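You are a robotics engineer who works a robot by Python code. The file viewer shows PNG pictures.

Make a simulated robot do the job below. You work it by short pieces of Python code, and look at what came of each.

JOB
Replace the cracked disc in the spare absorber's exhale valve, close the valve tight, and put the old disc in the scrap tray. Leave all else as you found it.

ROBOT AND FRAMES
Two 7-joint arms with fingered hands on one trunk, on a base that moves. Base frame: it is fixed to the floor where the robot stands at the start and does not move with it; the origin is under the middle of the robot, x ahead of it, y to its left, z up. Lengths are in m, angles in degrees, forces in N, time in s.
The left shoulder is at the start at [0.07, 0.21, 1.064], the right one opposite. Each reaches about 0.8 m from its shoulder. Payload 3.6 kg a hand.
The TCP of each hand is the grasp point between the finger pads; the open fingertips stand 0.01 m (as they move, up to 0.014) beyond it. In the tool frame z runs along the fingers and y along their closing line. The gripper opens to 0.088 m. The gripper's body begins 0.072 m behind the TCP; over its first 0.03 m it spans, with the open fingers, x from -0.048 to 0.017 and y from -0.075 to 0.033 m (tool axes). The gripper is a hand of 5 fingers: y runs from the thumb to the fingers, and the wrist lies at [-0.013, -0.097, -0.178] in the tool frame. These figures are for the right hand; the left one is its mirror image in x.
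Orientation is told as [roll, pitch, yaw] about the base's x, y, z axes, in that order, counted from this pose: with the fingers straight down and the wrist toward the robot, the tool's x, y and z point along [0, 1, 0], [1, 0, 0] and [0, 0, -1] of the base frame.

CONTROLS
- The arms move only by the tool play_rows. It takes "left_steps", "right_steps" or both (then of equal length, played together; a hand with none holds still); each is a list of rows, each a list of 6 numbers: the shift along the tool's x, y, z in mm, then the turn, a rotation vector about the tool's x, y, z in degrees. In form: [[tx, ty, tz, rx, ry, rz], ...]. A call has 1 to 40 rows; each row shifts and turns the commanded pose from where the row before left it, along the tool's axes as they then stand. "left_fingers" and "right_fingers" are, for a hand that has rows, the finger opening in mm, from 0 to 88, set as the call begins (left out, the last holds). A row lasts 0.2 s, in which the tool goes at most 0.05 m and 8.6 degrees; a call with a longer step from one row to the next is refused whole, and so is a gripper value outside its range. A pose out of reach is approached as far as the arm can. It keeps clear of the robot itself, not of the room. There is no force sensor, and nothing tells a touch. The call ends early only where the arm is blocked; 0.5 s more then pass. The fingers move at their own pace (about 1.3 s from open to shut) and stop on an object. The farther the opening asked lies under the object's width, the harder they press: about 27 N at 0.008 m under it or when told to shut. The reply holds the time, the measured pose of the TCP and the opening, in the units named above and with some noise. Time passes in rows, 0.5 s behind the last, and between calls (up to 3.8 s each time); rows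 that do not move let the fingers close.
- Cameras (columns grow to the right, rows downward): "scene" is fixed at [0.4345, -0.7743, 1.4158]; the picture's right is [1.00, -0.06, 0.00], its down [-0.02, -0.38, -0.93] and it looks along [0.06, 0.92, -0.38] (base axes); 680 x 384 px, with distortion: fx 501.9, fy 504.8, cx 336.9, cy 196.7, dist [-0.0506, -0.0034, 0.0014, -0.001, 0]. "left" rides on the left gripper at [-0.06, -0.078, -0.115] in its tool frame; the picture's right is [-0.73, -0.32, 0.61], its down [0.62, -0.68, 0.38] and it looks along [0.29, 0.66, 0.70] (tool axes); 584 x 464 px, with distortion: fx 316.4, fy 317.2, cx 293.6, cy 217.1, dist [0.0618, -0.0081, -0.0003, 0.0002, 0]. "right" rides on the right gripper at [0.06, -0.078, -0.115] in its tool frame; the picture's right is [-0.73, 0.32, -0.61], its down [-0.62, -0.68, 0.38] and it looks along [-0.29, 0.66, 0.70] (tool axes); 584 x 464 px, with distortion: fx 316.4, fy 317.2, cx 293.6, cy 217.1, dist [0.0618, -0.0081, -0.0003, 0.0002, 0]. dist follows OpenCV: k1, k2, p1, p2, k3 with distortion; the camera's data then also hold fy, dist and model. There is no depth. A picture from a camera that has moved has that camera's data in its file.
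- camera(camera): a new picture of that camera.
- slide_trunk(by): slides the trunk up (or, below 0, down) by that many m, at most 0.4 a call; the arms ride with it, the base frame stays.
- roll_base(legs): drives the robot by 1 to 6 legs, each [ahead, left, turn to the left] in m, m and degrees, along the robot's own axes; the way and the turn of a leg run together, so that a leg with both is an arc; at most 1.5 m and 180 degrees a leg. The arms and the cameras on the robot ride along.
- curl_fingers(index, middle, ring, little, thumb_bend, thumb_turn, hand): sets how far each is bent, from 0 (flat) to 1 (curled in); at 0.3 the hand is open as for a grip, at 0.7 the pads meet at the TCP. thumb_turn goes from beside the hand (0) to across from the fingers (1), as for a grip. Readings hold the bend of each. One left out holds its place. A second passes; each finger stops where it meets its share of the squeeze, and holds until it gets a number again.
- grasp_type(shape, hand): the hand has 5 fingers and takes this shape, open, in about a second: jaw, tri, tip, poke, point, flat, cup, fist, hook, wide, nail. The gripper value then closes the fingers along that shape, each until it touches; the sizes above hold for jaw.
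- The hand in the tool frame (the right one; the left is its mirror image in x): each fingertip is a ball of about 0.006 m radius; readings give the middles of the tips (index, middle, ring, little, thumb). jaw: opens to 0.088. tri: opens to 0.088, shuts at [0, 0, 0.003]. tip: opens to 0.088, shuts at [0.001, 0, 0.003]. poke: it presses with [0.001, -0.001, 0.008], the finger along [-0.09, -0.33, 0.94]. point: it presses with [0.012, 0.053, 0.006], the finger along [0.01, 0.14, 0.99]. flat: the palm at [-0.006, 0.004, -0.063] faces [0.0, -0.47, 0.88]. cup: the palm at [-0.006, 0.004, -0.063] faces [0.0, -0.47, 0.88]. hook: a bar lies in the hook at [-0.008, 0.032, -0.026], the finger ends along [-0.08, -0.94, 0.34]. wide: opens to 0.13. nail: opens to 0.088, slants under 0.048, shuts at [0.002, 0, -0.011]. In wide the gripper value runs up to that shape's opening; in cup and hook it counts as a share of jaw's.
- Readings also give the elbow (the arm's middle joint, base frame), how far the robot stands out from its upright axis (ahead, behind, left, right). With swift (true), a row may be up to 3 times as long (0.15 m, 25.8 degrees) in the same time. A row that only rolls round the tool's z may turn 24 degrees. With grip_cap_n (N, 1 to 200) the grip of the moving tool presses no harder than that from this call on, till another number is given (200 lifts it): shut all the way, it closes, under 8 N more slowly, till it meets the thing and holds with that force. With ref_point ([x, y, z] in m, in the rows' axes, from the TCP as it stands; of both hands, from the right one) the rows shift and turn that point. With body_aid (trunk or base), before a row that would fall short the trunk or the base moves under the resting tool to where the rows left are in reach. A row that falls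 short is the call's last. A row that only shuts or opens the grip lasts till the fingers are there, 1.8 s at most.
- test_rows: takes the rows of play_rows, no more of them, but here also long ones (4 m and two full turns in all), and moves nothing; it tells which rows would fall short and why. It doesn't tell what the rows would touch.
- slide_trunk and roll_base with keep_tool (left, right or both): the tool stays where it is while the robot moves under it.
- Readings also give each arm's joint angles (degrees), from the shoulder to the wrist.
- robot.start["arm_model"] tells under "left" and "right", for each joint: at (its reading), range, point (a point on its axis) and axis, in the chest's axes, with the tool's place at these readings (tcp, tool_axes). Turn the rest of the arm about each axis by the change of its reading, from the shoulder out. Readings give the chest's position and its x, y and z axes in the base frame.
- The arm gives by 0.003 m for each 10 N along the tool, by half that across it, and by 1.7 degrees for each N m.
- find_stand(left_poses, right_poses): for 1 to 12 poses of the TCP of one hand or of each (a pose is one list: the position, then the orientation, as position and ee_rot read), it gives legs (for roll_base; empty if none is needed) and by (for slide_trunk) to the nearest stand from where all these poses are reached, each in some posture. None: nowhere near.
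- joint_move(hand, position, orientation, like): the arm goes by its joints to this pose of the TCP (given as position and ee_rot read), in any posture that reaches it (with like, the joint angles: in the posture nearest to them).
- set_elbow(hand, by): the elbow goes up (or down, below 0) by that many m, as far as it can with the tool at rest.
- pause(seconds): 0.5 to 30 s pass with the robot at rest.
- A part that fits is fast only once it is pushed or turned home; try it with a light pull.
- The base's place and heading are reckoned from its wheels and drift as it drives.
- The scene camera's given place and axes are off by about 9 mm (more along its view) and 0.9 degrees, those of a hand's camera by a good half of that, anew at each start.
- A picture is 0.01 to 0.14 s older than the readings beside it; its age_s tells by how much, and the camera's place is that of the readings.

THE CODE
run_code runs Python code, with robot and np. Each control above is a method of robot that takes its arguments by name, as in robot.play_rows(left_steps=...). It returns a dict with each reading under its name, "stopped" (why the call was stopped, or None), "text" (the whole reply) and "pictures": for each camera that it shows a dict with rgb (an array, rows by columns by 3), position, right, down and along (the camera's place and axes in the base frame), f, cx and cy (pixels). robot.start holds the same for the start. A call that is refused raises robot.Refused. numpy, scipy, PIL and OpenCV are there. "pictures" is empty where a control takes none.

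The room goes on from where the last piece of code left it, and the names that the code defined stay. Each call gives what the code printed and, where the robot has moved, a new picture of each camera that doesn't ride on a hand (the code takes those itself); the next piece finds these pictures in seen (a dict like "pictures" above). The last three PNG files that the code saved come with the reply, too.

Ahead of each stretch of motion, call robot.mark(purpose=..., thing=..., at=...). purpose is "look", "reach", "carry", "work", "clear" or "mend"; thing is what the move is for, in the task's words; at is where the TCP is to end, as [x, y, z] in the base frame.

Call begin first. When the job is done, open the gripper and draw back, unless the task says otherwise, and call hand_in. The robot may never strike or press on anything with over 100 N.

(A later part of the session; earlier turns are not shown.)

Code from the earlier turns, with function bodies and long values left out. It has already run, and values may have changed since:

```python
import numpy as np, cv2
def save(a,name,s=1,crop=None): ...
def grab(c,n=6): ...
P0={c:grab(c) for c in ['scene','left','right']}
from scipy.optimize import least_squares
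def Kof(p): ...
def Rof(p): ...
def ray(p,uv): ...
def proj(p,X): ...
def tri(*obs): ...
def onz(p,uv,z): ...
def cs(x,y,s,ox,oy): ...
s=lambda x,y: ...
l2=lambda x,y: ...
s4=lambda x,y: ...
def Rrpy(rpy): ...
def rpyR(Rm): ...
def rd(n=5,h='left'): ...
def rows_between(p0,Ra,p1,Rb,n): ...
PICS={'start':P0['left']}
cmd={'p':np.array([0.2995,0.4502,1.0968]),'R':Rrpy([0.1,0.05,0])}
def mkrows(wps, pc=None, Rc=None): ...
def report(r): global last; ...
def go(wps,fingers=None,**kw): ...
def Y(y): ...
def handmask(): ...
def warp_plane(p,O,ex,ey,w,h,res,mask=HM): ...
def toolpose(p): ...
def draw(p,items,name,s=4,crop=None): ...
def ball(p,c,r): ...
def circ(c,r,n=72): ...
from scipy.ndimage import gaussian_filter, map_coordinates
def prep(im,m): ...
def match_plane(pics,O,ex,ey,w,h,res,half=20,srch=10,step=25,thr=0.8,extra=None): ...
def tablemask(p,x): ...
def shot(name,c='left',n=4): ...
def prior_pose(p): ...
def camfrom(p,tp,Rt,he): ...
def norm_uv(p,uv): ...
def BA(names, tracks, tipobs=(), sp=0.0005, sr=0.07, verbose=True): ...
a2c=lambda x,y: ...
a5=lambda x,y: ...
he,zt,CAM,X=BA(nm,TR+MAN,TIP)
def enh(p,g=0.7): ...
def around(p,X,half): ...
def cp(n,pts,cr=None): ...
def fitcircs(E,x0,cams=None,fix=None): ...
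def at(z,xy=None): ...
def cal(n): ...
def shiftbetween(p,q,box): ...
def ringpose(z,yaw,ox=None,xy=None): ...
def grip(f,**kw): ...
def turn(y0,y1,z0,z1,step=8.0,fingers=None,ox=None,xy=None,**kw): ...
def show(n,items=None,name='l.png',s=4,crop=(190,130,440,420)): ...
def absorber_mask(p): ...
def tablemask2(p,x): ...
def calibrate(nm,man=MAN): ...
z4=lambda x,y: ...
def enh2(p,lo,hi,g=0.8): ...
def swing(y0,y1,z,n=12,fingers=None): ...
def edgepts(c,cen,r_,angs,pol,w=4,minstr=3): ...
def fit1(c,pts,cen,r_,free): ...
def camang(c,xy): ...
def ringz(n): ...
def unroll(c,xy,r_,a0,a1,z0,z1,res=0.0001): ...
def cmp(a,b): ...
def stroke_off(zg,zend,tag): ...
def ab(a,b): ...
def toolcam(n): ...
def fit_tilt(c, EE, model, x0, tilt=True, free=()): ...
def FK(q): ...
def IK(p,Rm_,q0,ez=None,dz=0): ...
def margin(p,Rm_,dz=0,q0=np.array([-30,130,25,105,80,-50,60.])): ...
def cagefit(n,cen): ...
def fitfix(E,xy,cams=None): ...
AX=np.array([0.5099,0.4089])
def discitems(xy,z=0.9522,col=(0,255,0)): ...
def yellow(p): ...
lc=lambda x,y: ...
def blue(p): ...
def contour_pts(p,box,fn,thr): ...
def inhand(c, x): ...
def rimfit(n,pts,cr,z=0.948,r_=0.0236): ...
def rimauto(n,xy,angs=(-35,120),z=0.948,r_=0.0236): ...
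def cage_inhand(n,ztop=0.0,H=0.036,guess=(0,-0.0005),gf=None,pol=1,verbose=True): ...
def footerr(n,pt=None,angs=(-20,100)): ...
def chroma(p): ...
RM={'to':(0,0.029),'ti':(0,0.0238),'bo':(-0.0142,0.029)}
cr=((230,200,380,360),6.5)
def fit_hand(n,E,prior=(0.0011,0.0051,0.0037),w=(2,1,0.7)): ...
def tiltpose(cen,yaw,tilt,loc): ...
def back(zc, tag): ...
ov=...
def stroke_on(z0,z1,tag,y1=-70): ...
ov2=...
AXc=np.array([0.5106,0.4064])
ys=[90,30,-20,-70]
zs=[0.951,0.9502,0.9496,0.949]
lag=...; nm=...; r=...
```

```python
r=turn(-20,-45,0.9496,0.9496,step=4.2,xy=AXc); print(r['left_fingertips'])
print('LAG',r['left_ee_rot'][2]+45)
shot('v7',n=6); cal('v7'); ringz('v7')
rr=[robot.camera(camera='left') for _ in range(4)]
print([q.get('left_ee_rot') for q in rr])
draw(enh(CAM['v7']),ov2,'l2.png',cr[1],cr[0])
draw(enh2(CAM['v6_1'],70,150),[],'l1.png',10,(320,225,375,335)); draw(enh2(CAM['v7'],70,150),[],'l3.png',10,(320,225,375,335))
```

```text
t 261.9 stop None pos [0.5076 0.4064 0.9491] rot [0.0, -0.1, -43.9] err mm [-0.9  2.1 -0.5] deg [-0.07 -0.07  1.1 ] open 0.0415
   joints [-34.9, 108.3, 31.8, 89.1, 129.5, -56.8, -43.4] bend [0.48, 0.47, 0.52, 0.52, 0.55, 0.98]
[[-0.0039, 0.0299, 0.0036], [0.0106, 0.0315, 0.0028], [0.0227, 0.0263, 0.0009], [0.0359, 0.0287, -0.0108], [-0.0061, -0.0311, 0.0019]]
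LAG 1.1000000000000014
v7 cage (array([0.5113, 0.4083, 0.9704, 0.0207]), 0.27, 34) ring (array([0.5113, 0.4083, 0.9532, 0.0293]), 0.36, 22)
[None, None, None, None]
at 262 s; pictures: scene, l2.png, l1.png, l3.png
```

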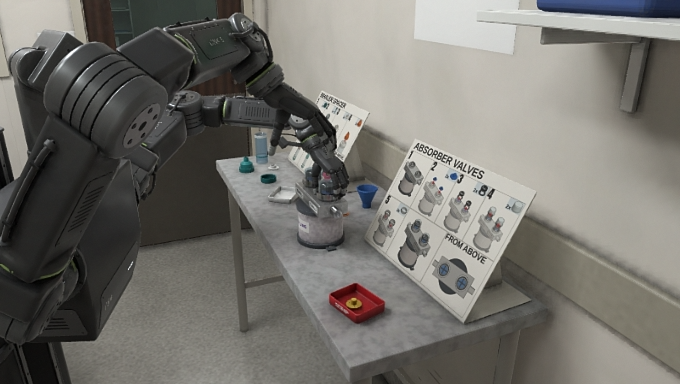

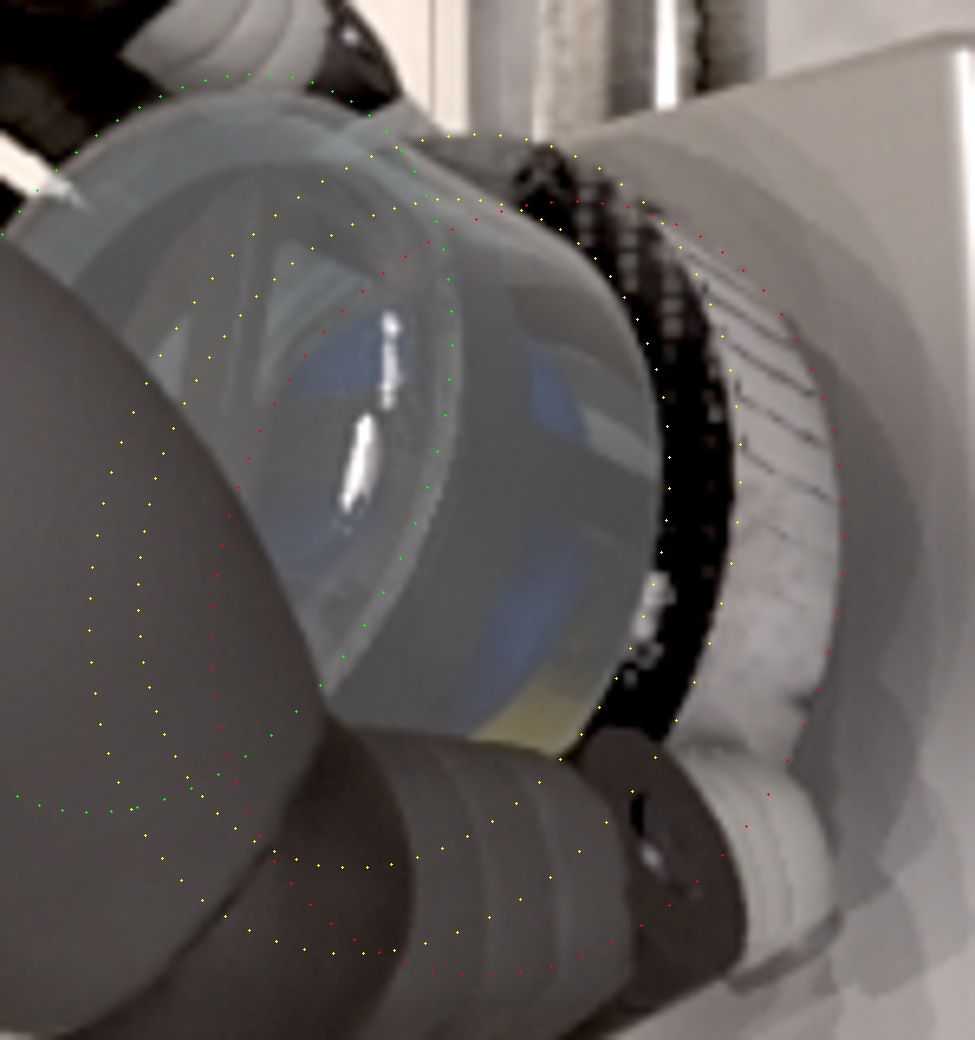

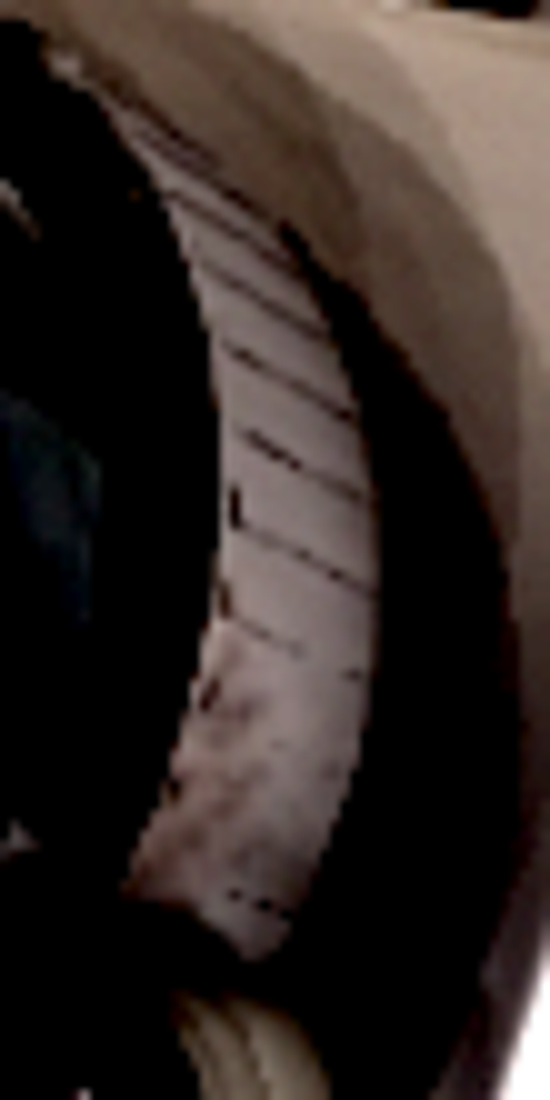

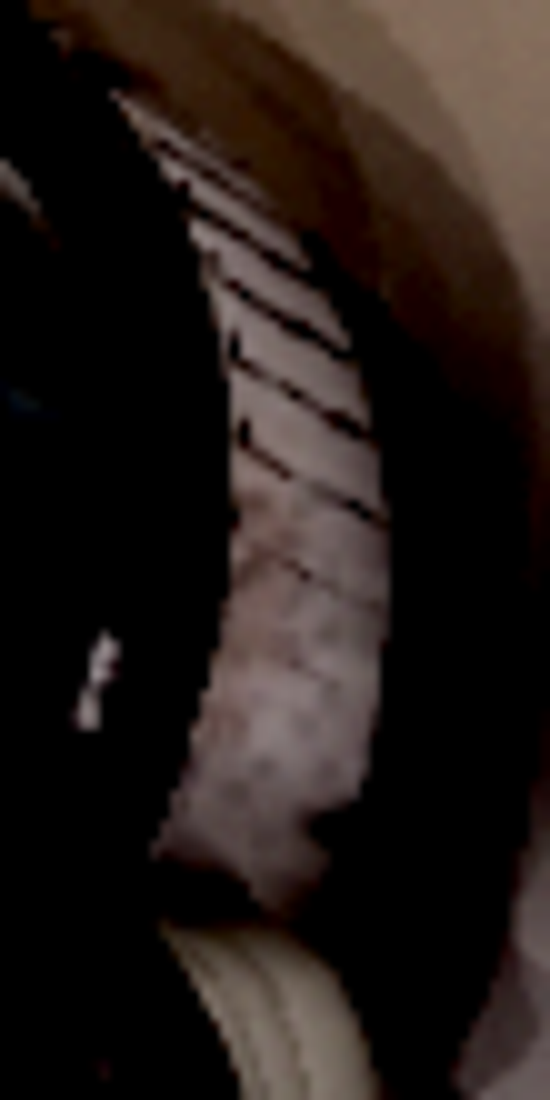

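```python
def ribangs(n,pts,crp=((320,225,375,335),10),xy=(0.5099,0.4089),r_=0.0293):
    c=CAM[n]; out=[]
    for _,u in cp(n,pts,crp):
        o,d=ray(c,u); a=d[:2]@d[:2]; b=2*d[:2]@(o[:2]-xy); cc=(o[:2]-xy)@(o[:2]-xy)-r_**2
        t=(-b-np.sqrt(b*b-4*a*cc))/(2*a); P=o+t*d
        out.append((round(float(np.degrees(np.arctan2(P[1]-xy[1],P[0]-xy[0]))),1),round(float(P[2]),4)))
    return out
print(ribangs('v6_1',[(265,298),(290,380),(300,465),(305,558),(285,645)]))
print(ribangs('v7',[(240,232),(282,315),(303,398),(312,487),(310,575)]))
def unwrap(n,xy=None,a=(-60,60),r_=0.0293):
    c=CAM[n]
    if xy is None:
        a0=camang(c,AX); pr=edgepts(c,[*AX,0.9535],0.0293,a0+np.arange(-20,75,3),1,w=5)
        xy=fit1(c,pr,[*AX,0.9535],0.0293,'xy')[0][:2]
    a0=camang(c,xy); A=np.arange(round(a0)-25,round(a0)+60,0.2); Z=np.arange(0.951,0.9405,-0.0003)
    g=c['rgb'].astype(float).mean(2); M=[]
    for z in Z:
        uv=proj(c,np.c_[xy[0]+r_*np.cos(np.radians(A)),xy[1]+r_*np.sin(np.radians(A)),z+0*A]); M.append(map_coordinates(g,[uv[:,1],uv[:,0]],order=3))
    pr=np.mean(M,0); hp=pr-gaussian_filter(pr,12)
    from scipy.signal import find_peaks
    pk,_=find_peaks(-hp,height=1.2,distance=20); print(n,np.round(xy,4),A[pk].round(1),(-hp[pk]).round(1)); return A,hp
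for n in ['v6_0','v6_1','v7','b0','b2','b3']: unwrap(n)
```

```text
[(-116.6, 0.9462), (-124.8, 0.9463), (-132.8, 0.9467), (-140.6, 0.9466), (-148.3, 0.9476)]
[(-138.7, 0.9494), (-146.2, 0.9481), (-153.8, 0.9479), (-161.6, 0.9478), (-168.9, 0.9478)]
v6_0 [0.5097 0.4099] [-133.  -120.8 -100.6  -92.8  -85.   -77.2  -69.6  -61.8  -53.8] [9.2 2.5 3.2 6.2 7.2 6.8 5.6 5.  2.7]
v6_1 [0.5103 0.4091] [-183.6 -172.8 -165.4 -148.  -140.4 -132.6 -124.8 -116.8 -108.6] [ 4.4  7.9  1.8  4.7  8.7 11.1  9.2  7.4  6.8]
v7 [0.5105 0.4095] [154.4 165.6 174.  185.  192.6 200.4 208.  215.8 223.8 232. ] [ 5.6 10.2  4.1  3.1  5.7 11.9 15.2 16.4 13.1  6.4]
b0 [0.5098 0.4087] [125.  132.6 140.2 168.2 176.  183.8 191.8 200.2] [ 7.   4.7  2.2  5.5  7.4  9.6 11.2 10.3]
b2 [0.5099 0.4083] [124.2 132.  139.8 159.8 167.6 175.4 183.2 191.  199.2] [ 4.8  5.1  2.1  1.2  5.1  8.5  8.5 11.9 13. ]
b3 [0.5099 0.4084] [127.8 139.6 160.  167.8 175.4 183.2 191.2 199.2] [15.   1.9  4.1  6.8  7.9 10.1 12.8 13.3]
at 262 s; pictures: none, as the robot has not moved
```

```python
r=turn(-45,-57,0.9496,0.9496,step=4.0,xy=AXc); print(r['left_fingertips'])
print('LAG',r['left_ee_rot'][2]+57)
shot('v8',n=6); cal('v8'); ringz('v8'); unwrap('v7'); unwrap('v8')
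draw(enh(CAM['v8']),ov2,'l2.png',cr[1],cr[0])
```

```text
t 263.1 stop None pos [0.5048 0.4044 0.9495] rot [0.0, -0.4, -57.3] err mm [-3.3 -0.4 -0.1] deg [-0.34 -0.22 -0.3 ] open 0.0386
   joints [-41.8, 110.8, 36.7, 82.4, 138.4, -64.3, -61.1] bend [0.5, 0.48, 0.53, 0.52, 0.55, 0.93]
[[-0.0052, 0.0281, 0.0029], [0.0095, 0.0296, 0.0024], [0.024, 0.0264, -0.0001], [0.0359, 0.0287, -0.0108], [-0.0123, -0.028, 0.0021]]
LAG -0.29999999999999716
v8 cage (array([0.5106, 0.4074, 0.9704, 0.0207]), 0.36, 28) ring (array([0.5106, 0.4074, 0.9522, 0.0293]), 0.1, 22)
v7 [0.5105 0.4095] [154.4 165.6 174.  185.  192.6 200.4 208.  215.8 223.8 232. ] [ 5.6 10.2  4.1  3.1  5.7 11.9 15.2 16.4 13.1  6.4]
v8 [0.5097 0.4081] [149.  157.8 168.8 177.2 184.8 192.6 200.2 208.2 216. ] [ 3.7  7.9  5.3  1.9  7.4 13.1 14.9 15.3 11.6]
at 263 s; pictures: scene, l2.png
```

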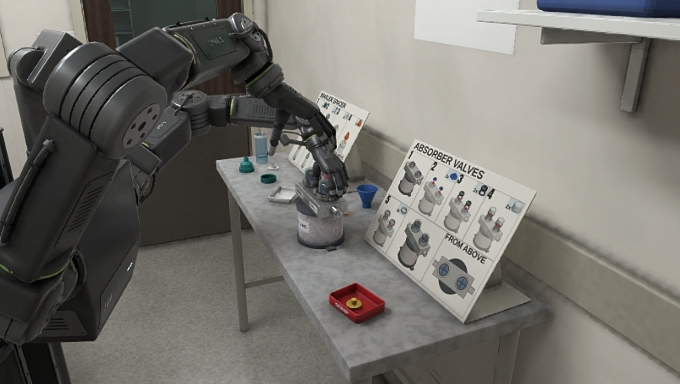

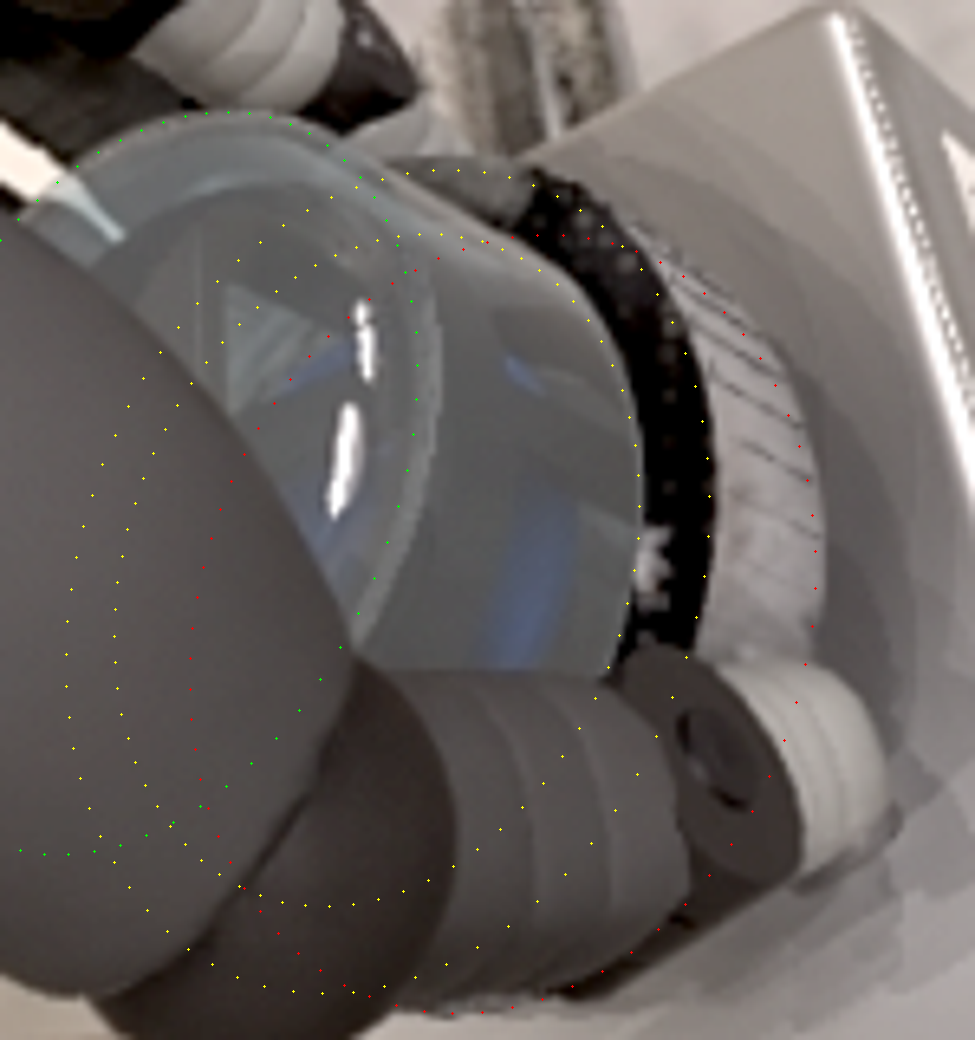

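```python
def phase(n):
    A,hp=unwrap(n); a0=camang(CAM[n],AX); m=(A>a0+3)&(A<a0+55)
    P=360/46; z=np.sum(np.clip(-hp[m],0,None)**2*np.exp(2j*np.pi*A[m]/P)); return round(float((np.angle(z)/2/np.pi*P)%P),2)
ph={n:phase(n) for n in ['a2','b0','b2','b3','c1','c2','d0','d1','v5e','u6','v6g','v6_0','v6_1','v7','v8'] }
for n,v in ph.items(): print(n,v,rpyR(CAM[n]['tool'][1]).round(1)[2],PICS[n]['tips'][4])
sc=grab('scene',8)
a=P0['scene']['rgb']; 
save(np.hstack([a[160:260,280:370],sc['rgb'][160:260,280:370]]),'sc.png',7)
```

```text
a2 [0.512  0.4085] [147.  155.6 164.2 172.  183.2 198.4 206.6 215.  222.8] [2.3 1.7 4.2 2.  4.2 2.7 1.7 2.  1.2]
b0 [0.5098 0.4087] [125.  132.6 140.2 168.2 176.  183.8 191.8 200.2] [ 7.   4.7  2.2  5.5  7.4  9.6 11.2 10.3]
b2 [0.5099 0.4083] [124.2 132.  139.8 159.8 167.6 175.4 183.2 191.  199.2] [ 4.8  5.1  2.1  1.2  5.1  8.5  8.5 11.9 13. ]
b3 [0.5099 0.4084] [127.8 139.6 160.  167.8 175.4 183.2 191.2 199.2] [15.   1.9  4.1  6.8  7.9 10.1 12.8 13.3]
c1 [0.5101 0.4092] [-171.2 -161.  -140.6 -133.  -125.4 -117.6 -109.8 -101.8  -93.6] [7.3 3.7 2.7 6.6 7.8 8.3 7.4 6.8 3.2]
c2 [0.5082 0.4101] [-72.8 -66.8 -54.6 -42.6 -34.8 -27.2 -19.6 -11.6  -3.8   4.2] [6.  2.8 2.3 2.  1.5 3.7 4.7 4.7 4.5 3.2]
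d0 [0.5097 0.4077] [124.2 132.  140.  160.2 168.2 176.2 184.  192.  200.2] [ 6.4  6.5  2.2  1.8  5.6  7.5  8.1 11.  12.3]
d1 [0.5104 0.4073] [129.6 139.6 167.8 175.8 183.4 191.4 199.6] [ 9.4  2.4  5.2  8.6  7.8 12.1 12.7]
v5e [0.5109 0.4085] [129.4 140.4 152.8 160.6 168.4 176.  183.8 191.6 199.6] [ 9.7  2.1  1.3  4.1  5.9  7.7  8.6 14.3 14.4]
u6 [0.5082 0.4098] [-70.4 -53.  -42.2 -34.4 -26.8 -18.8 -11.2  -3.    4.8] [4.  2.4 2.5 2.8 3.6 4.4 4.7 4.5 2.8]
v6g [0.508  0.4105] [-70.8 -64.8 -59.8 -51.6 -47.4 -39.6 -31.8 -24.  -16.4  -8.2  -0.2] [5.3 1.8 1.6 1.7 2.  1.5 3.6 3.5 4.  4.4 4. ]
v6_0 [0.5097 0.4099] [-133.  -120.8 -100.6  -92.8  -85.   -77.2  -69.6  -61.8  -53.8] [9.2 2.5 3.2 6.2 7.2 6.8 5.6 5.  2.7]
v6_1 [0.5103 0.4091] [-183.6 -172.8 -165.4 -148.  -140.4 -132.6 -124.8 -116.8 -108.6] [ 4.4  7.9  1.8  4.7  8.7 11.1  9.2  7.4  6.8]
v7 [0.5105 0.4095] [154.4 165.6 174.  185.  192.6 200.4 208.  215.8 223.8 232. ] [ 5.6 10.2  4.1  3.1  5.7 11.9 15.2 16.4 13.1  6.4]
v8 [0.5097 0.4081] [149.  157.8 168.8 177.2 184.8 192.6 200.2 208.2 216. ] [ 3.7  7.9  5.3  1.9  7.4 13.1 14.9 15.3 11.6]
a2 3.15 -55.1 [ 0.0001 -0.0465  0.0015]
b0 4.13 -69.7 [ 0.0001 -0.0465  0.0015]
b2 3.39 -69.8 [-0.0001 -0.0433  0.0031]
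b3 3.43 -69.7 [-0.0008 -0.0315  0.0029]
c1 7.71 -10.2 [-0.0008 -0.0315  0.0029]
c2 4.04 89.9 [-0.0006 -0.0323  0.003 ]
d0 4.22 -70.1 [ 0.0004 -0.045   0.0029]
d1 3.68 -70.0 [-0.0008 -0.0319  0.003 ]
v5e 3.93 -70.3 [-0.0011 -0.0315  0.0036]
u6 4.58 89.8 [ 0.0002 -0.044   0.0024]
v6g 7.4 89.6 [-0.0012 -0.0292  0.0029]
v6_0 1.0 29.6 [-0.0003 -0.0304  0.003 ]
v6_1 0.59 -19.6 [-0.0034 -0.0307  0.0031]
v7 4.63 -43.9 [-0.0061 -0.0311  0.0019]
v8 4.7 -57.3 [-0.0123 -0.028   0.0021]
at 263 s; pictures: sc.png
```

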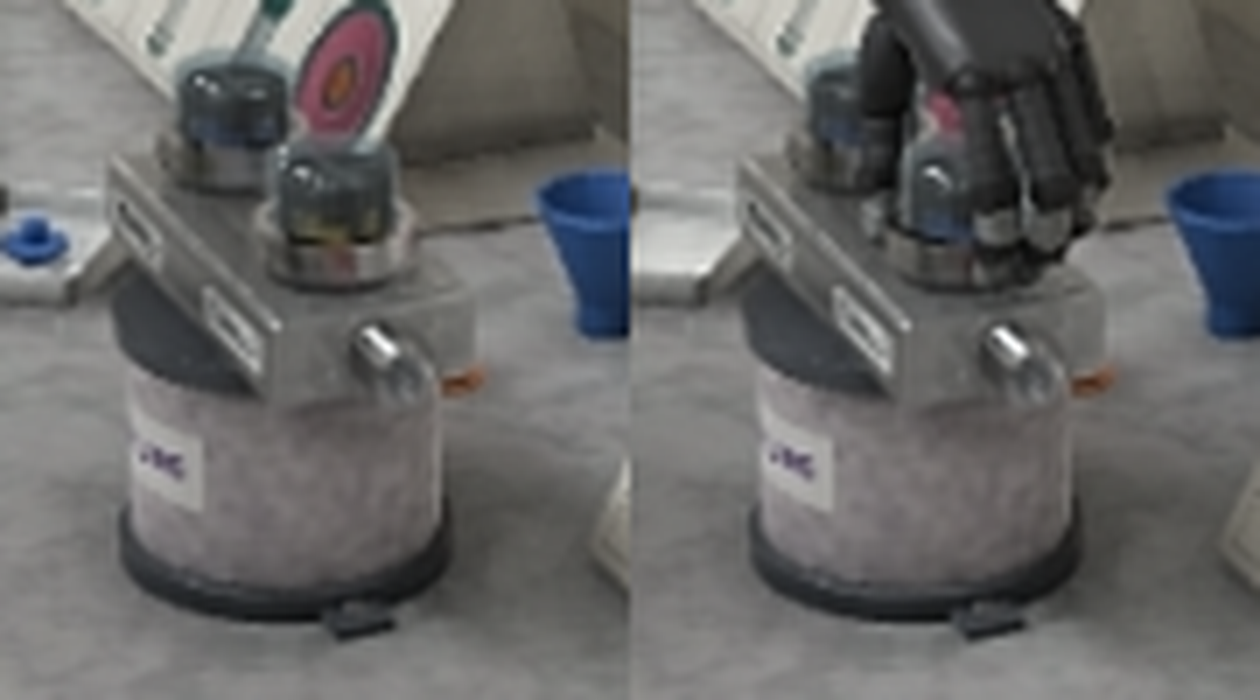

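```python
AXd=np.array([0.5112,0.4074]); OX=0.0008
robot.mark(purpose='work',thing='ring of the exhale valve',at=ringpose(0.9495,-5,OX)[0].tolist())
r=go([(cmd['p'],cmd['R'],3)]+[(*ringpose(0.9505,y,OX,AXd),1) for y in np.linspace(-57,-5,8)[1:]],fingers=74)
print(r['left_fingertips'])
shot('w0',n=6); c=cal('w0'); print(c['tool'][0]); print('phase',phase('w0'))
a0=camang(c,AX); pr=edgepts(c,[*AX,0.9535],0.0293,a0+np.arange(-40,75,3),1,w=5)
f=fit1(c,pr,[*AX,0.9535],0.0293,'xy'); print(f); print('ring centre in tool',c['tool'][1].T@(f[0][:3]-c['tool'][0]))
draw(enh(c),ov2,'l2.png',cr[1],cr[0])
```

```text
t 267.0 stop None pos [0.5118 0.4078 0.9493] rot [-0.5, -0.5, -5.5] err mm [ 0.7  1.2 -1.2] deg [-0.54 -0.45 -0.5 ] open 0.0732
   joints [-17.3, 110.2, 14.1, 104.5, 96.9, -45.0, 18.5] bend [0.36, 0.36, 0.36, 0.37, 0.38, 0.98]
[[-0.005, 0.0431, 0.0035], [0.009, 0.0429, 0.004], [0.0228, 0.0425, 0.0006], [0.0364, 0.0433, -0.0142], [0.0007, -0.0438, 0.0023]]
[0.51273093 0.40770531 0.94919066]
w0 [0.5099 0.4102] [-170.8 -163.2 -155.6 -135.4 -127.6 -119.6 -111.4 -102.8  -94. ] [9.1 8.2 6.  5.2 6.  6.9 7.6 6.2 4.6]
phase 6.24
(array([0.5102, 0.4099, 0.9535, 0.0293]), 0.24, 36)
ring centre in tool [ 0.00191177 -0.00270158 -0.00434042]
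at 267 s; pictures: scene, l2.png
```

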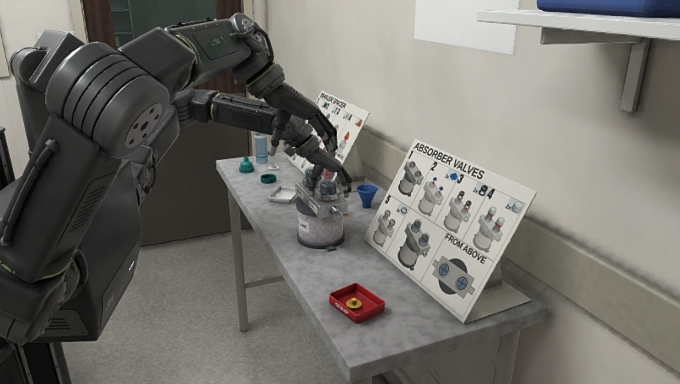

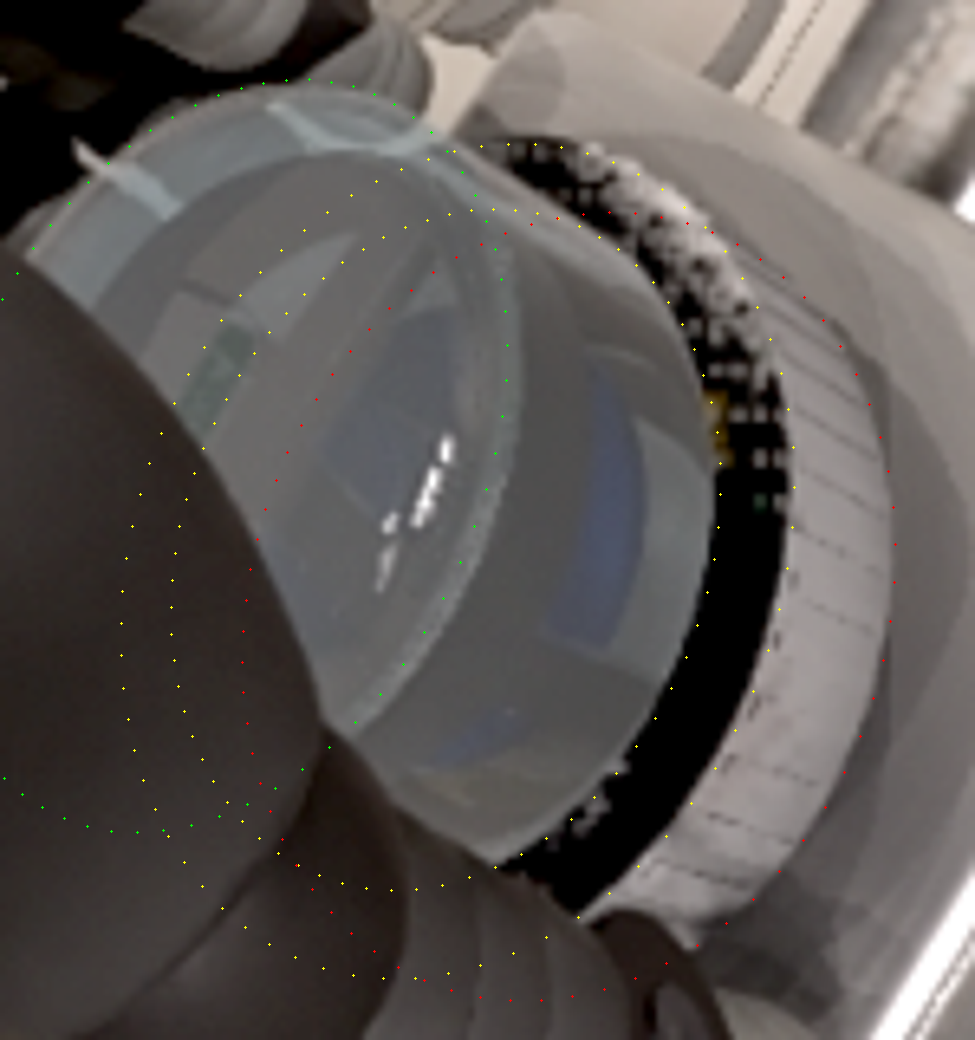

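```python
AXd=np.array([0.5104,0.4078])
def ringxy(n):
    c=CAM[n]; xy=AX.copy()
    for it in range(2):
        a0=camang(c,xy)
        p1=edgepts(c,[*xy,0.9535],0.0291,a0+np.arange(-20,45,3),1,w=4)
        p2=edgepts(c,[*xy,0.9535],0.0238,a0+np.arange(-25,95,3),-1,w=4)
        E_={'to':[(n,u) for u in p1],'ti':[(n,u) for u in p2]}
        RY={k:[ray(c,u) for _,u in v] for k,v in E_.items()}
        def res(x): return np.array([(np.hypot(*((o+d*(0.9535-o[2])/d[2])[:2]-x))-RM[k][1])*1000 for k in RY for o,d in RY[k]])
        xy=least_squares(res,xy,loss='soft_l1',f_scale=0.15,x_scale=0.001).x
    return xy
def phase2(n):
    xy=ringxy(n); A,hp=unwrap(n,xy); a0=camang(CAM[n],xy); m=(A>a0-3)&(A<a0+40)
    P=360/46; z=np.sum(np.clip(-hp[m],0,None)**2*np.exp(2j*np.pi*A[m]/P)); return round(float((np.angle(z)/2/np.pi*P)%P),2)
print([(n,phase2(n)) for n in ['b0','b3','v6_1','v7','v8','w0']])
robot.mark(purpose='work',thing='ring of the exhale valve',at=ringpose(0.9495,-30,OX)[0].tolist())
r=go([(*ringpose(0.9503,-5,OX,AXd),5)],fingers=0); print(r['left_fingertips'])
shot('w1',n=4); cal('w1'); print('phase',phase2('w1'))
y=-5
for i in range(3):
    r=turn(y,y-5,0.9503,0.9503,step=2.5,ox=OX,xy=AXd); y-=5
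    nm='w%d'%(i+2); shot(nm,n=4); cal(nm); print('>>> yaw',y,'lag',round(r['left_ee_rot'][2]-y,2),'phase',phase2(nm),'thumb',r['left_fingertips'][4])
    if r['left_fingertips'][4][0]<-0.006: break
draw(enh(CAM[nm]),ov2,'l2.png',cr[1],cr[0])
```

```text
b0 [0.5094 0.4086] [124.2 131.8 139.6 151.8 167.4 174.8 182.6 190.4 198.  206. ] [ 6.6  4.6  2.1  1.2  4.9  6.2 10.  12.5 11.5  6.2]
b3 [0.5093 0.4082] [126.8 138.6 158.8 166.6 173.8 181.6 189.  196.4 203.6] [15.3  1.5  3.9  5.7  8.1 10.  12.5 12.2  8.1]
v6_1 [0.5102 0.4086] [-184.6 -173.6 -166.2 -149.  -141.4 -133.8 -126.  -118.4 -110.8 -103.2] [ 4.5  7.8  1.9  5.   8.3 10.6  9.2  7.6  6.6  3.8]
v7 [0.5102 0.4093] [153.8 165.2 173.6 184.6 192.  199.8 207.4 215.  222.8 230.6] [ 5.3 10.1  5.   2.9  5.8 11.4 14.6 17.  13.3  7. ]
v8 [0.5094 0.4081] [148.8 157.2 168.6 176.8 184.6 192.2 199.8 207.4 215.2] [ 4.   7.6  5.6  1.7  7.7 13.7 15.5 15.5 12.4]
w0 [0.5104 0.409 ] [-171.  -166.  -158.  -138.2 -130.4 -122.8 -115.  -107.6  -99.8  -92. ] [4.1 7.9 5.9 5.5 5.3 6.9 7.6 7.3 6.7 5.4]
[('b0', 2.68), ('b3', 1.68), ('v6_1', 7.14), ('v7', 3.66), ('v8', 4.27), ('w0', 2.34)]
t 269.8 stop None pos [0.5106 0.4077 0.9494] rot [-0.4, -0.3, -5.5] err mm [ 0.3  0.7 -0.9] deg [-0.43 -0.26 -0.5 ] open 0.0421
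   joints [-17.0, 110.0, 13.9, 104.7, 96.7, -45.2, 18.5] bend [0.49, 0.49, 0.55, 0.55, 0.54, 0.99]
[[-0.0058, 0.0288, 0.0042], [0.0097, 0.0289, 0.003], [0.0234, 0.0228, 0.0002], [0.0357, 0.025, -0.0103], [-0.0006, -0.0343, 0.0028]]
w1 [0.5103 0.4093] [-170.8 -163.4 -158.4 -138.2 -130.4 -122.8 -115.2 -107.4  -99.8  -92. ] [14.9  1.4  3.9  3.   7.6  7.   7.8  7.5  6.3  5.1]
phase 2.38
t 270.9 stop None pos [0.5105 0.4082 0.9493] rot [-0.2, -0.1, -9.9] err mm [ 0.2  1.2 -1. ] deg [-0.21 -0.06  0.1 ] open 0.0416
   joints [-18.2, 109.0, 15.6, 103.2, 100.4, -45.9, 10.8] bend [0.49, 0.49, 0.56, 0.55, 0.55, 0.98]
w2 [0.5096 0.4087] [-171.2 -165.8 -145.6 -138.  -130.2 -122.6 -114.8 -107.2  -99.2] [12.8  3.9  3.4  5.2  9.   8.3  8.5  8.1  5.8]
>>> yaw -10 lag 0.1 phase 2.67 thumb [-0.0037, -0.0334, 0.0033]
t 271.9 stop None pos [0.5097 0.4071 0.9492] rot [-0.5, 0.0, -14.4] err mm [-0.5  0.1 -1.1] deg [-0.48  0.13  0.6 ] open 0.0411
   joints [-20.0, 108.2, 17.9, 101.3, 104.9, -46.8, 2.7] bend [0.49, 0.5, 0.56, 0.55, 0.55, 0.97]
w3 [0.5098 0.4083] [-174.  -165.6 -153.4 -145.6 -138.  -130.2 -122.6 -115.  -107.   -99.2] [8.5 4.3 1.8 3.8 8.5 9.4 7.8 8.1 7.1 4.2]
>>> yaw -15 lag 0.6 phase 2.77 thumb [-0.0046, -0.0329, 0.0032]
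t 273.0 stop None pos [0.5098 0.4068 0.9493] rot [-0.6, -0.1, -18.5] err mm [-0.3 -0.2 -1. ] deg [-0.6  0.1  1.5] open 0.0409
   joints [-21.9, 107.5, 20.0, 99.6, 108.8, -47.5, -4.5] bend [0.49, 0.5, 0.56, 0.55, 0.55, 0.97]
w4 [0.5095 0.4085] [-177.  -165.6 -153.4 -145.4 -137.8 -130.  -122.4 -114.6 -106.6] [ 9.9  1.8  3.5  5.9 11.1 11.6  8.8  7.2  5.6]
>>> yaw -20 lag 1.5 phase 3.02 thumb [-0.0059, -0.0331, 0.0028]
at 273 s; pictures: scene, l2.png
```

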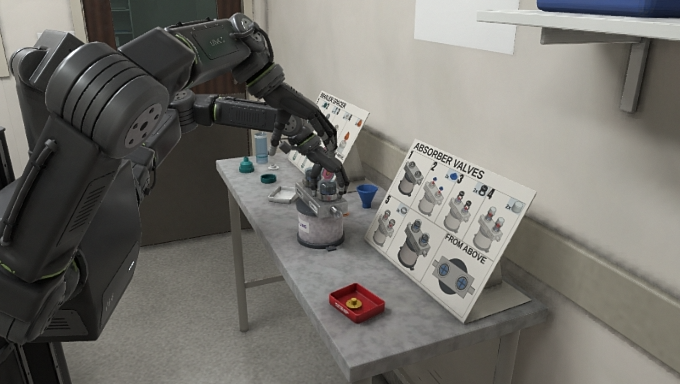

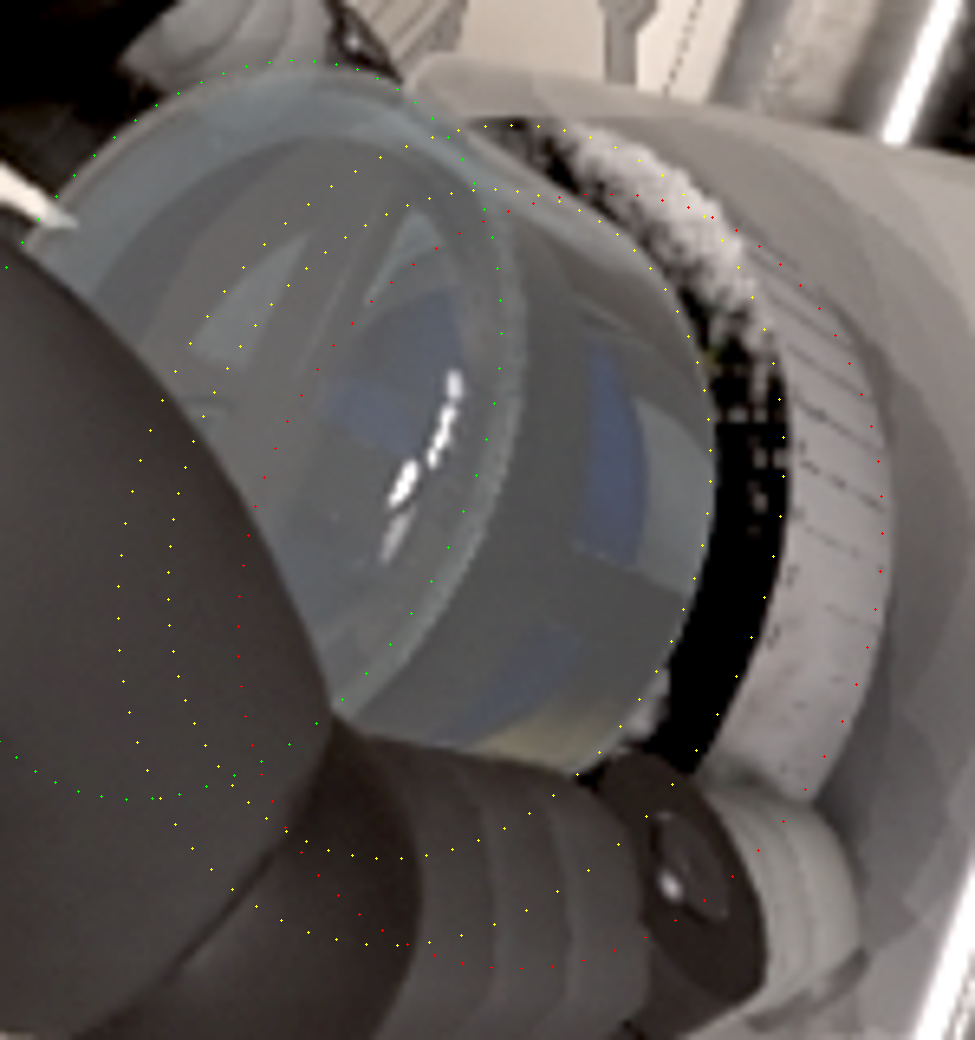

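```python
r=turn(-20,-25,0.9503,0.9503,step=2.5,ox=OX,xy=AXd); y=-25
nm='w5'; shot(nm,n=5); cal(nm); print('>>> yaw',y,'lag',round(r['left_ee_rot'][2]-y,2),'phase',phase2(nm),'thumb',r['left_fingertips'][4])
draw(enh(CAM[nm]),ov2,'l2.png',cr[1],cr[0])
```

```text
t 274.1 stop None pos [0.5119 0.4107 0.9487] rot [-0.3, -0.1, -23.6] err mm [ 1.8  3.6 -1.6] deg [-0.31  0.03  1.4 ] open 0.0409
   joints [-24.4, 107.2, 22.6, 97.5, 113.3, -48.8, -13.2] bend [0.49, 0.5, 0.56, 0.55, 0.55, 1.0]
w5 [0.5105 0.4098] [-189.  -185.  -181.  -173.4 -160.8 -153.2 -145.4 -137.6 -130.  -122.2
 -114.2] [ 4.   2.3  1.8  1.8  2.7  5.3 10.  12.7 11.9  7.3  6.2]
>>> yaw -25 lag 1.4 phase 3.19 thumb [0.0009, -0.0337, 0.0019]
at 274 s; pictures: scene, l2.png
```

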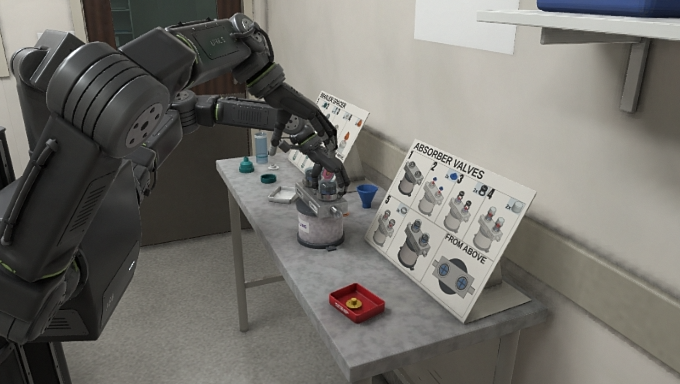

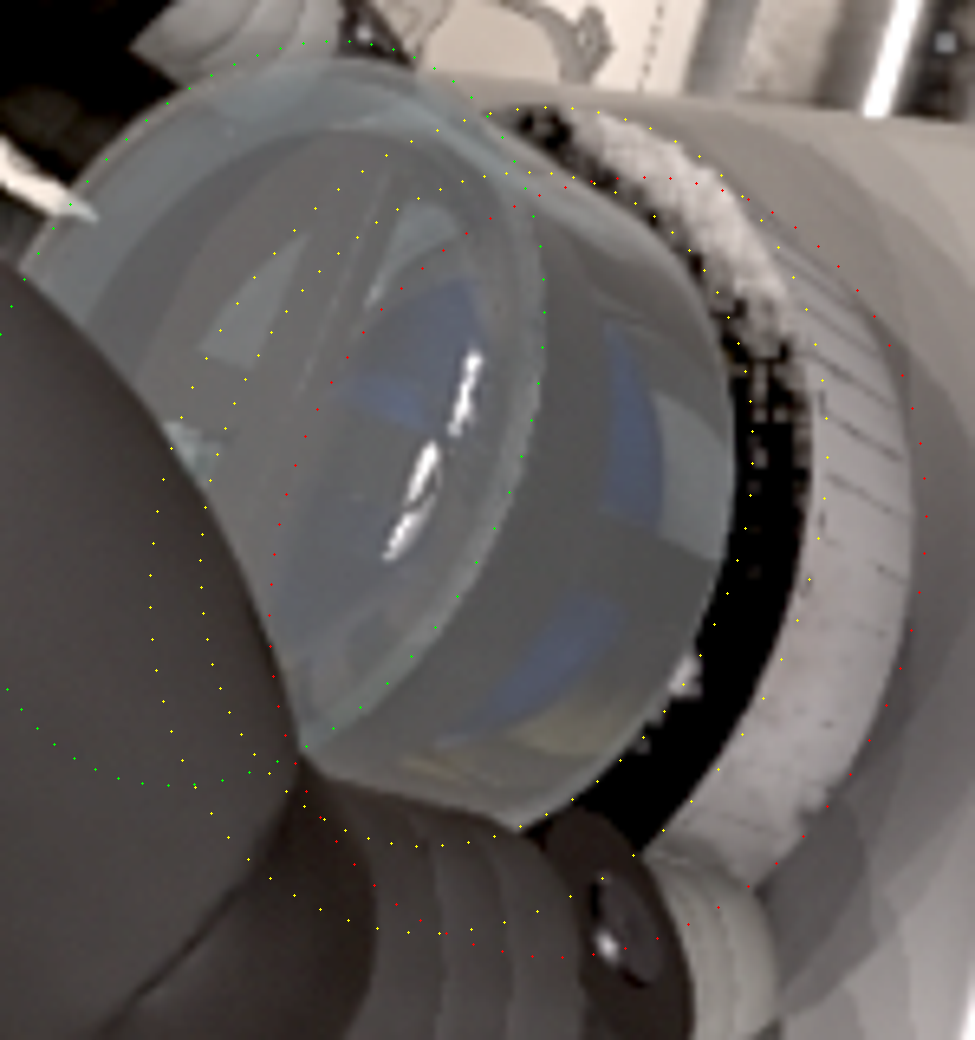

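```python
print(robot.start['left_position'],robot.start['left_ee_rot'])
pend=np.array([0.43,0.40,1.11])
robot.mark(purpose='clear',thing='exhale valve',at=pend.tolist())
p0=cmd['p'].copy()
wps=[(p0,cmd['R'],3),(p0+[0,0,0.02],Y(-25),1),(p0+[0,0,0.06],Y(-22),2),(np.array([0.485,0.404,1.065]),Y(-12),2),(pend,Y(0),3)]
rows,_,_=mkrows(wps); tt=robot.test_rows(left_steps=rows)['text']; print(tt[:100]); assert tt.startswith('every row')
r=go(wps,fingers=80)
shot('z0',n=8); c=cal('z0')
save(enh(c)['rgb'],'l.png',2)
sc=grab('scene',10); a=P0['scene']['rgb']
save(np.hstack([a[160:260,280:370],sc['rgb'][160:260,280:370]]),'sc.png',7)
save(np.vstack([a[80:384,190:560],sc['rgb'][80:384,190:560]]),'sc2.png',2.6)
```

```text
[0.2991, 0.4499, 1.0975] [0.1, 0.1, 0.0]
every row is in reach
left fingertips at the last pose, as now bent (base frame): [[0.459, 0.396, 1.
t 278.0 stop None pos [0.43   0.4033 1.1099] rot [-0.1, 0.1, -0.3] err mm [ 0.   3.3 -0.1] deg [-0.1  0.1 -0.3] open 0.0792
   joints [15.2, 113.5, 10.2, 107.3, 108.0, -71.5, 20.8] bend [0.33, 0.33, 0.34, 0.35, 0.35, 0.98]
at 278 s; pictures: scene, l.png, sc.png, sc2.png
```

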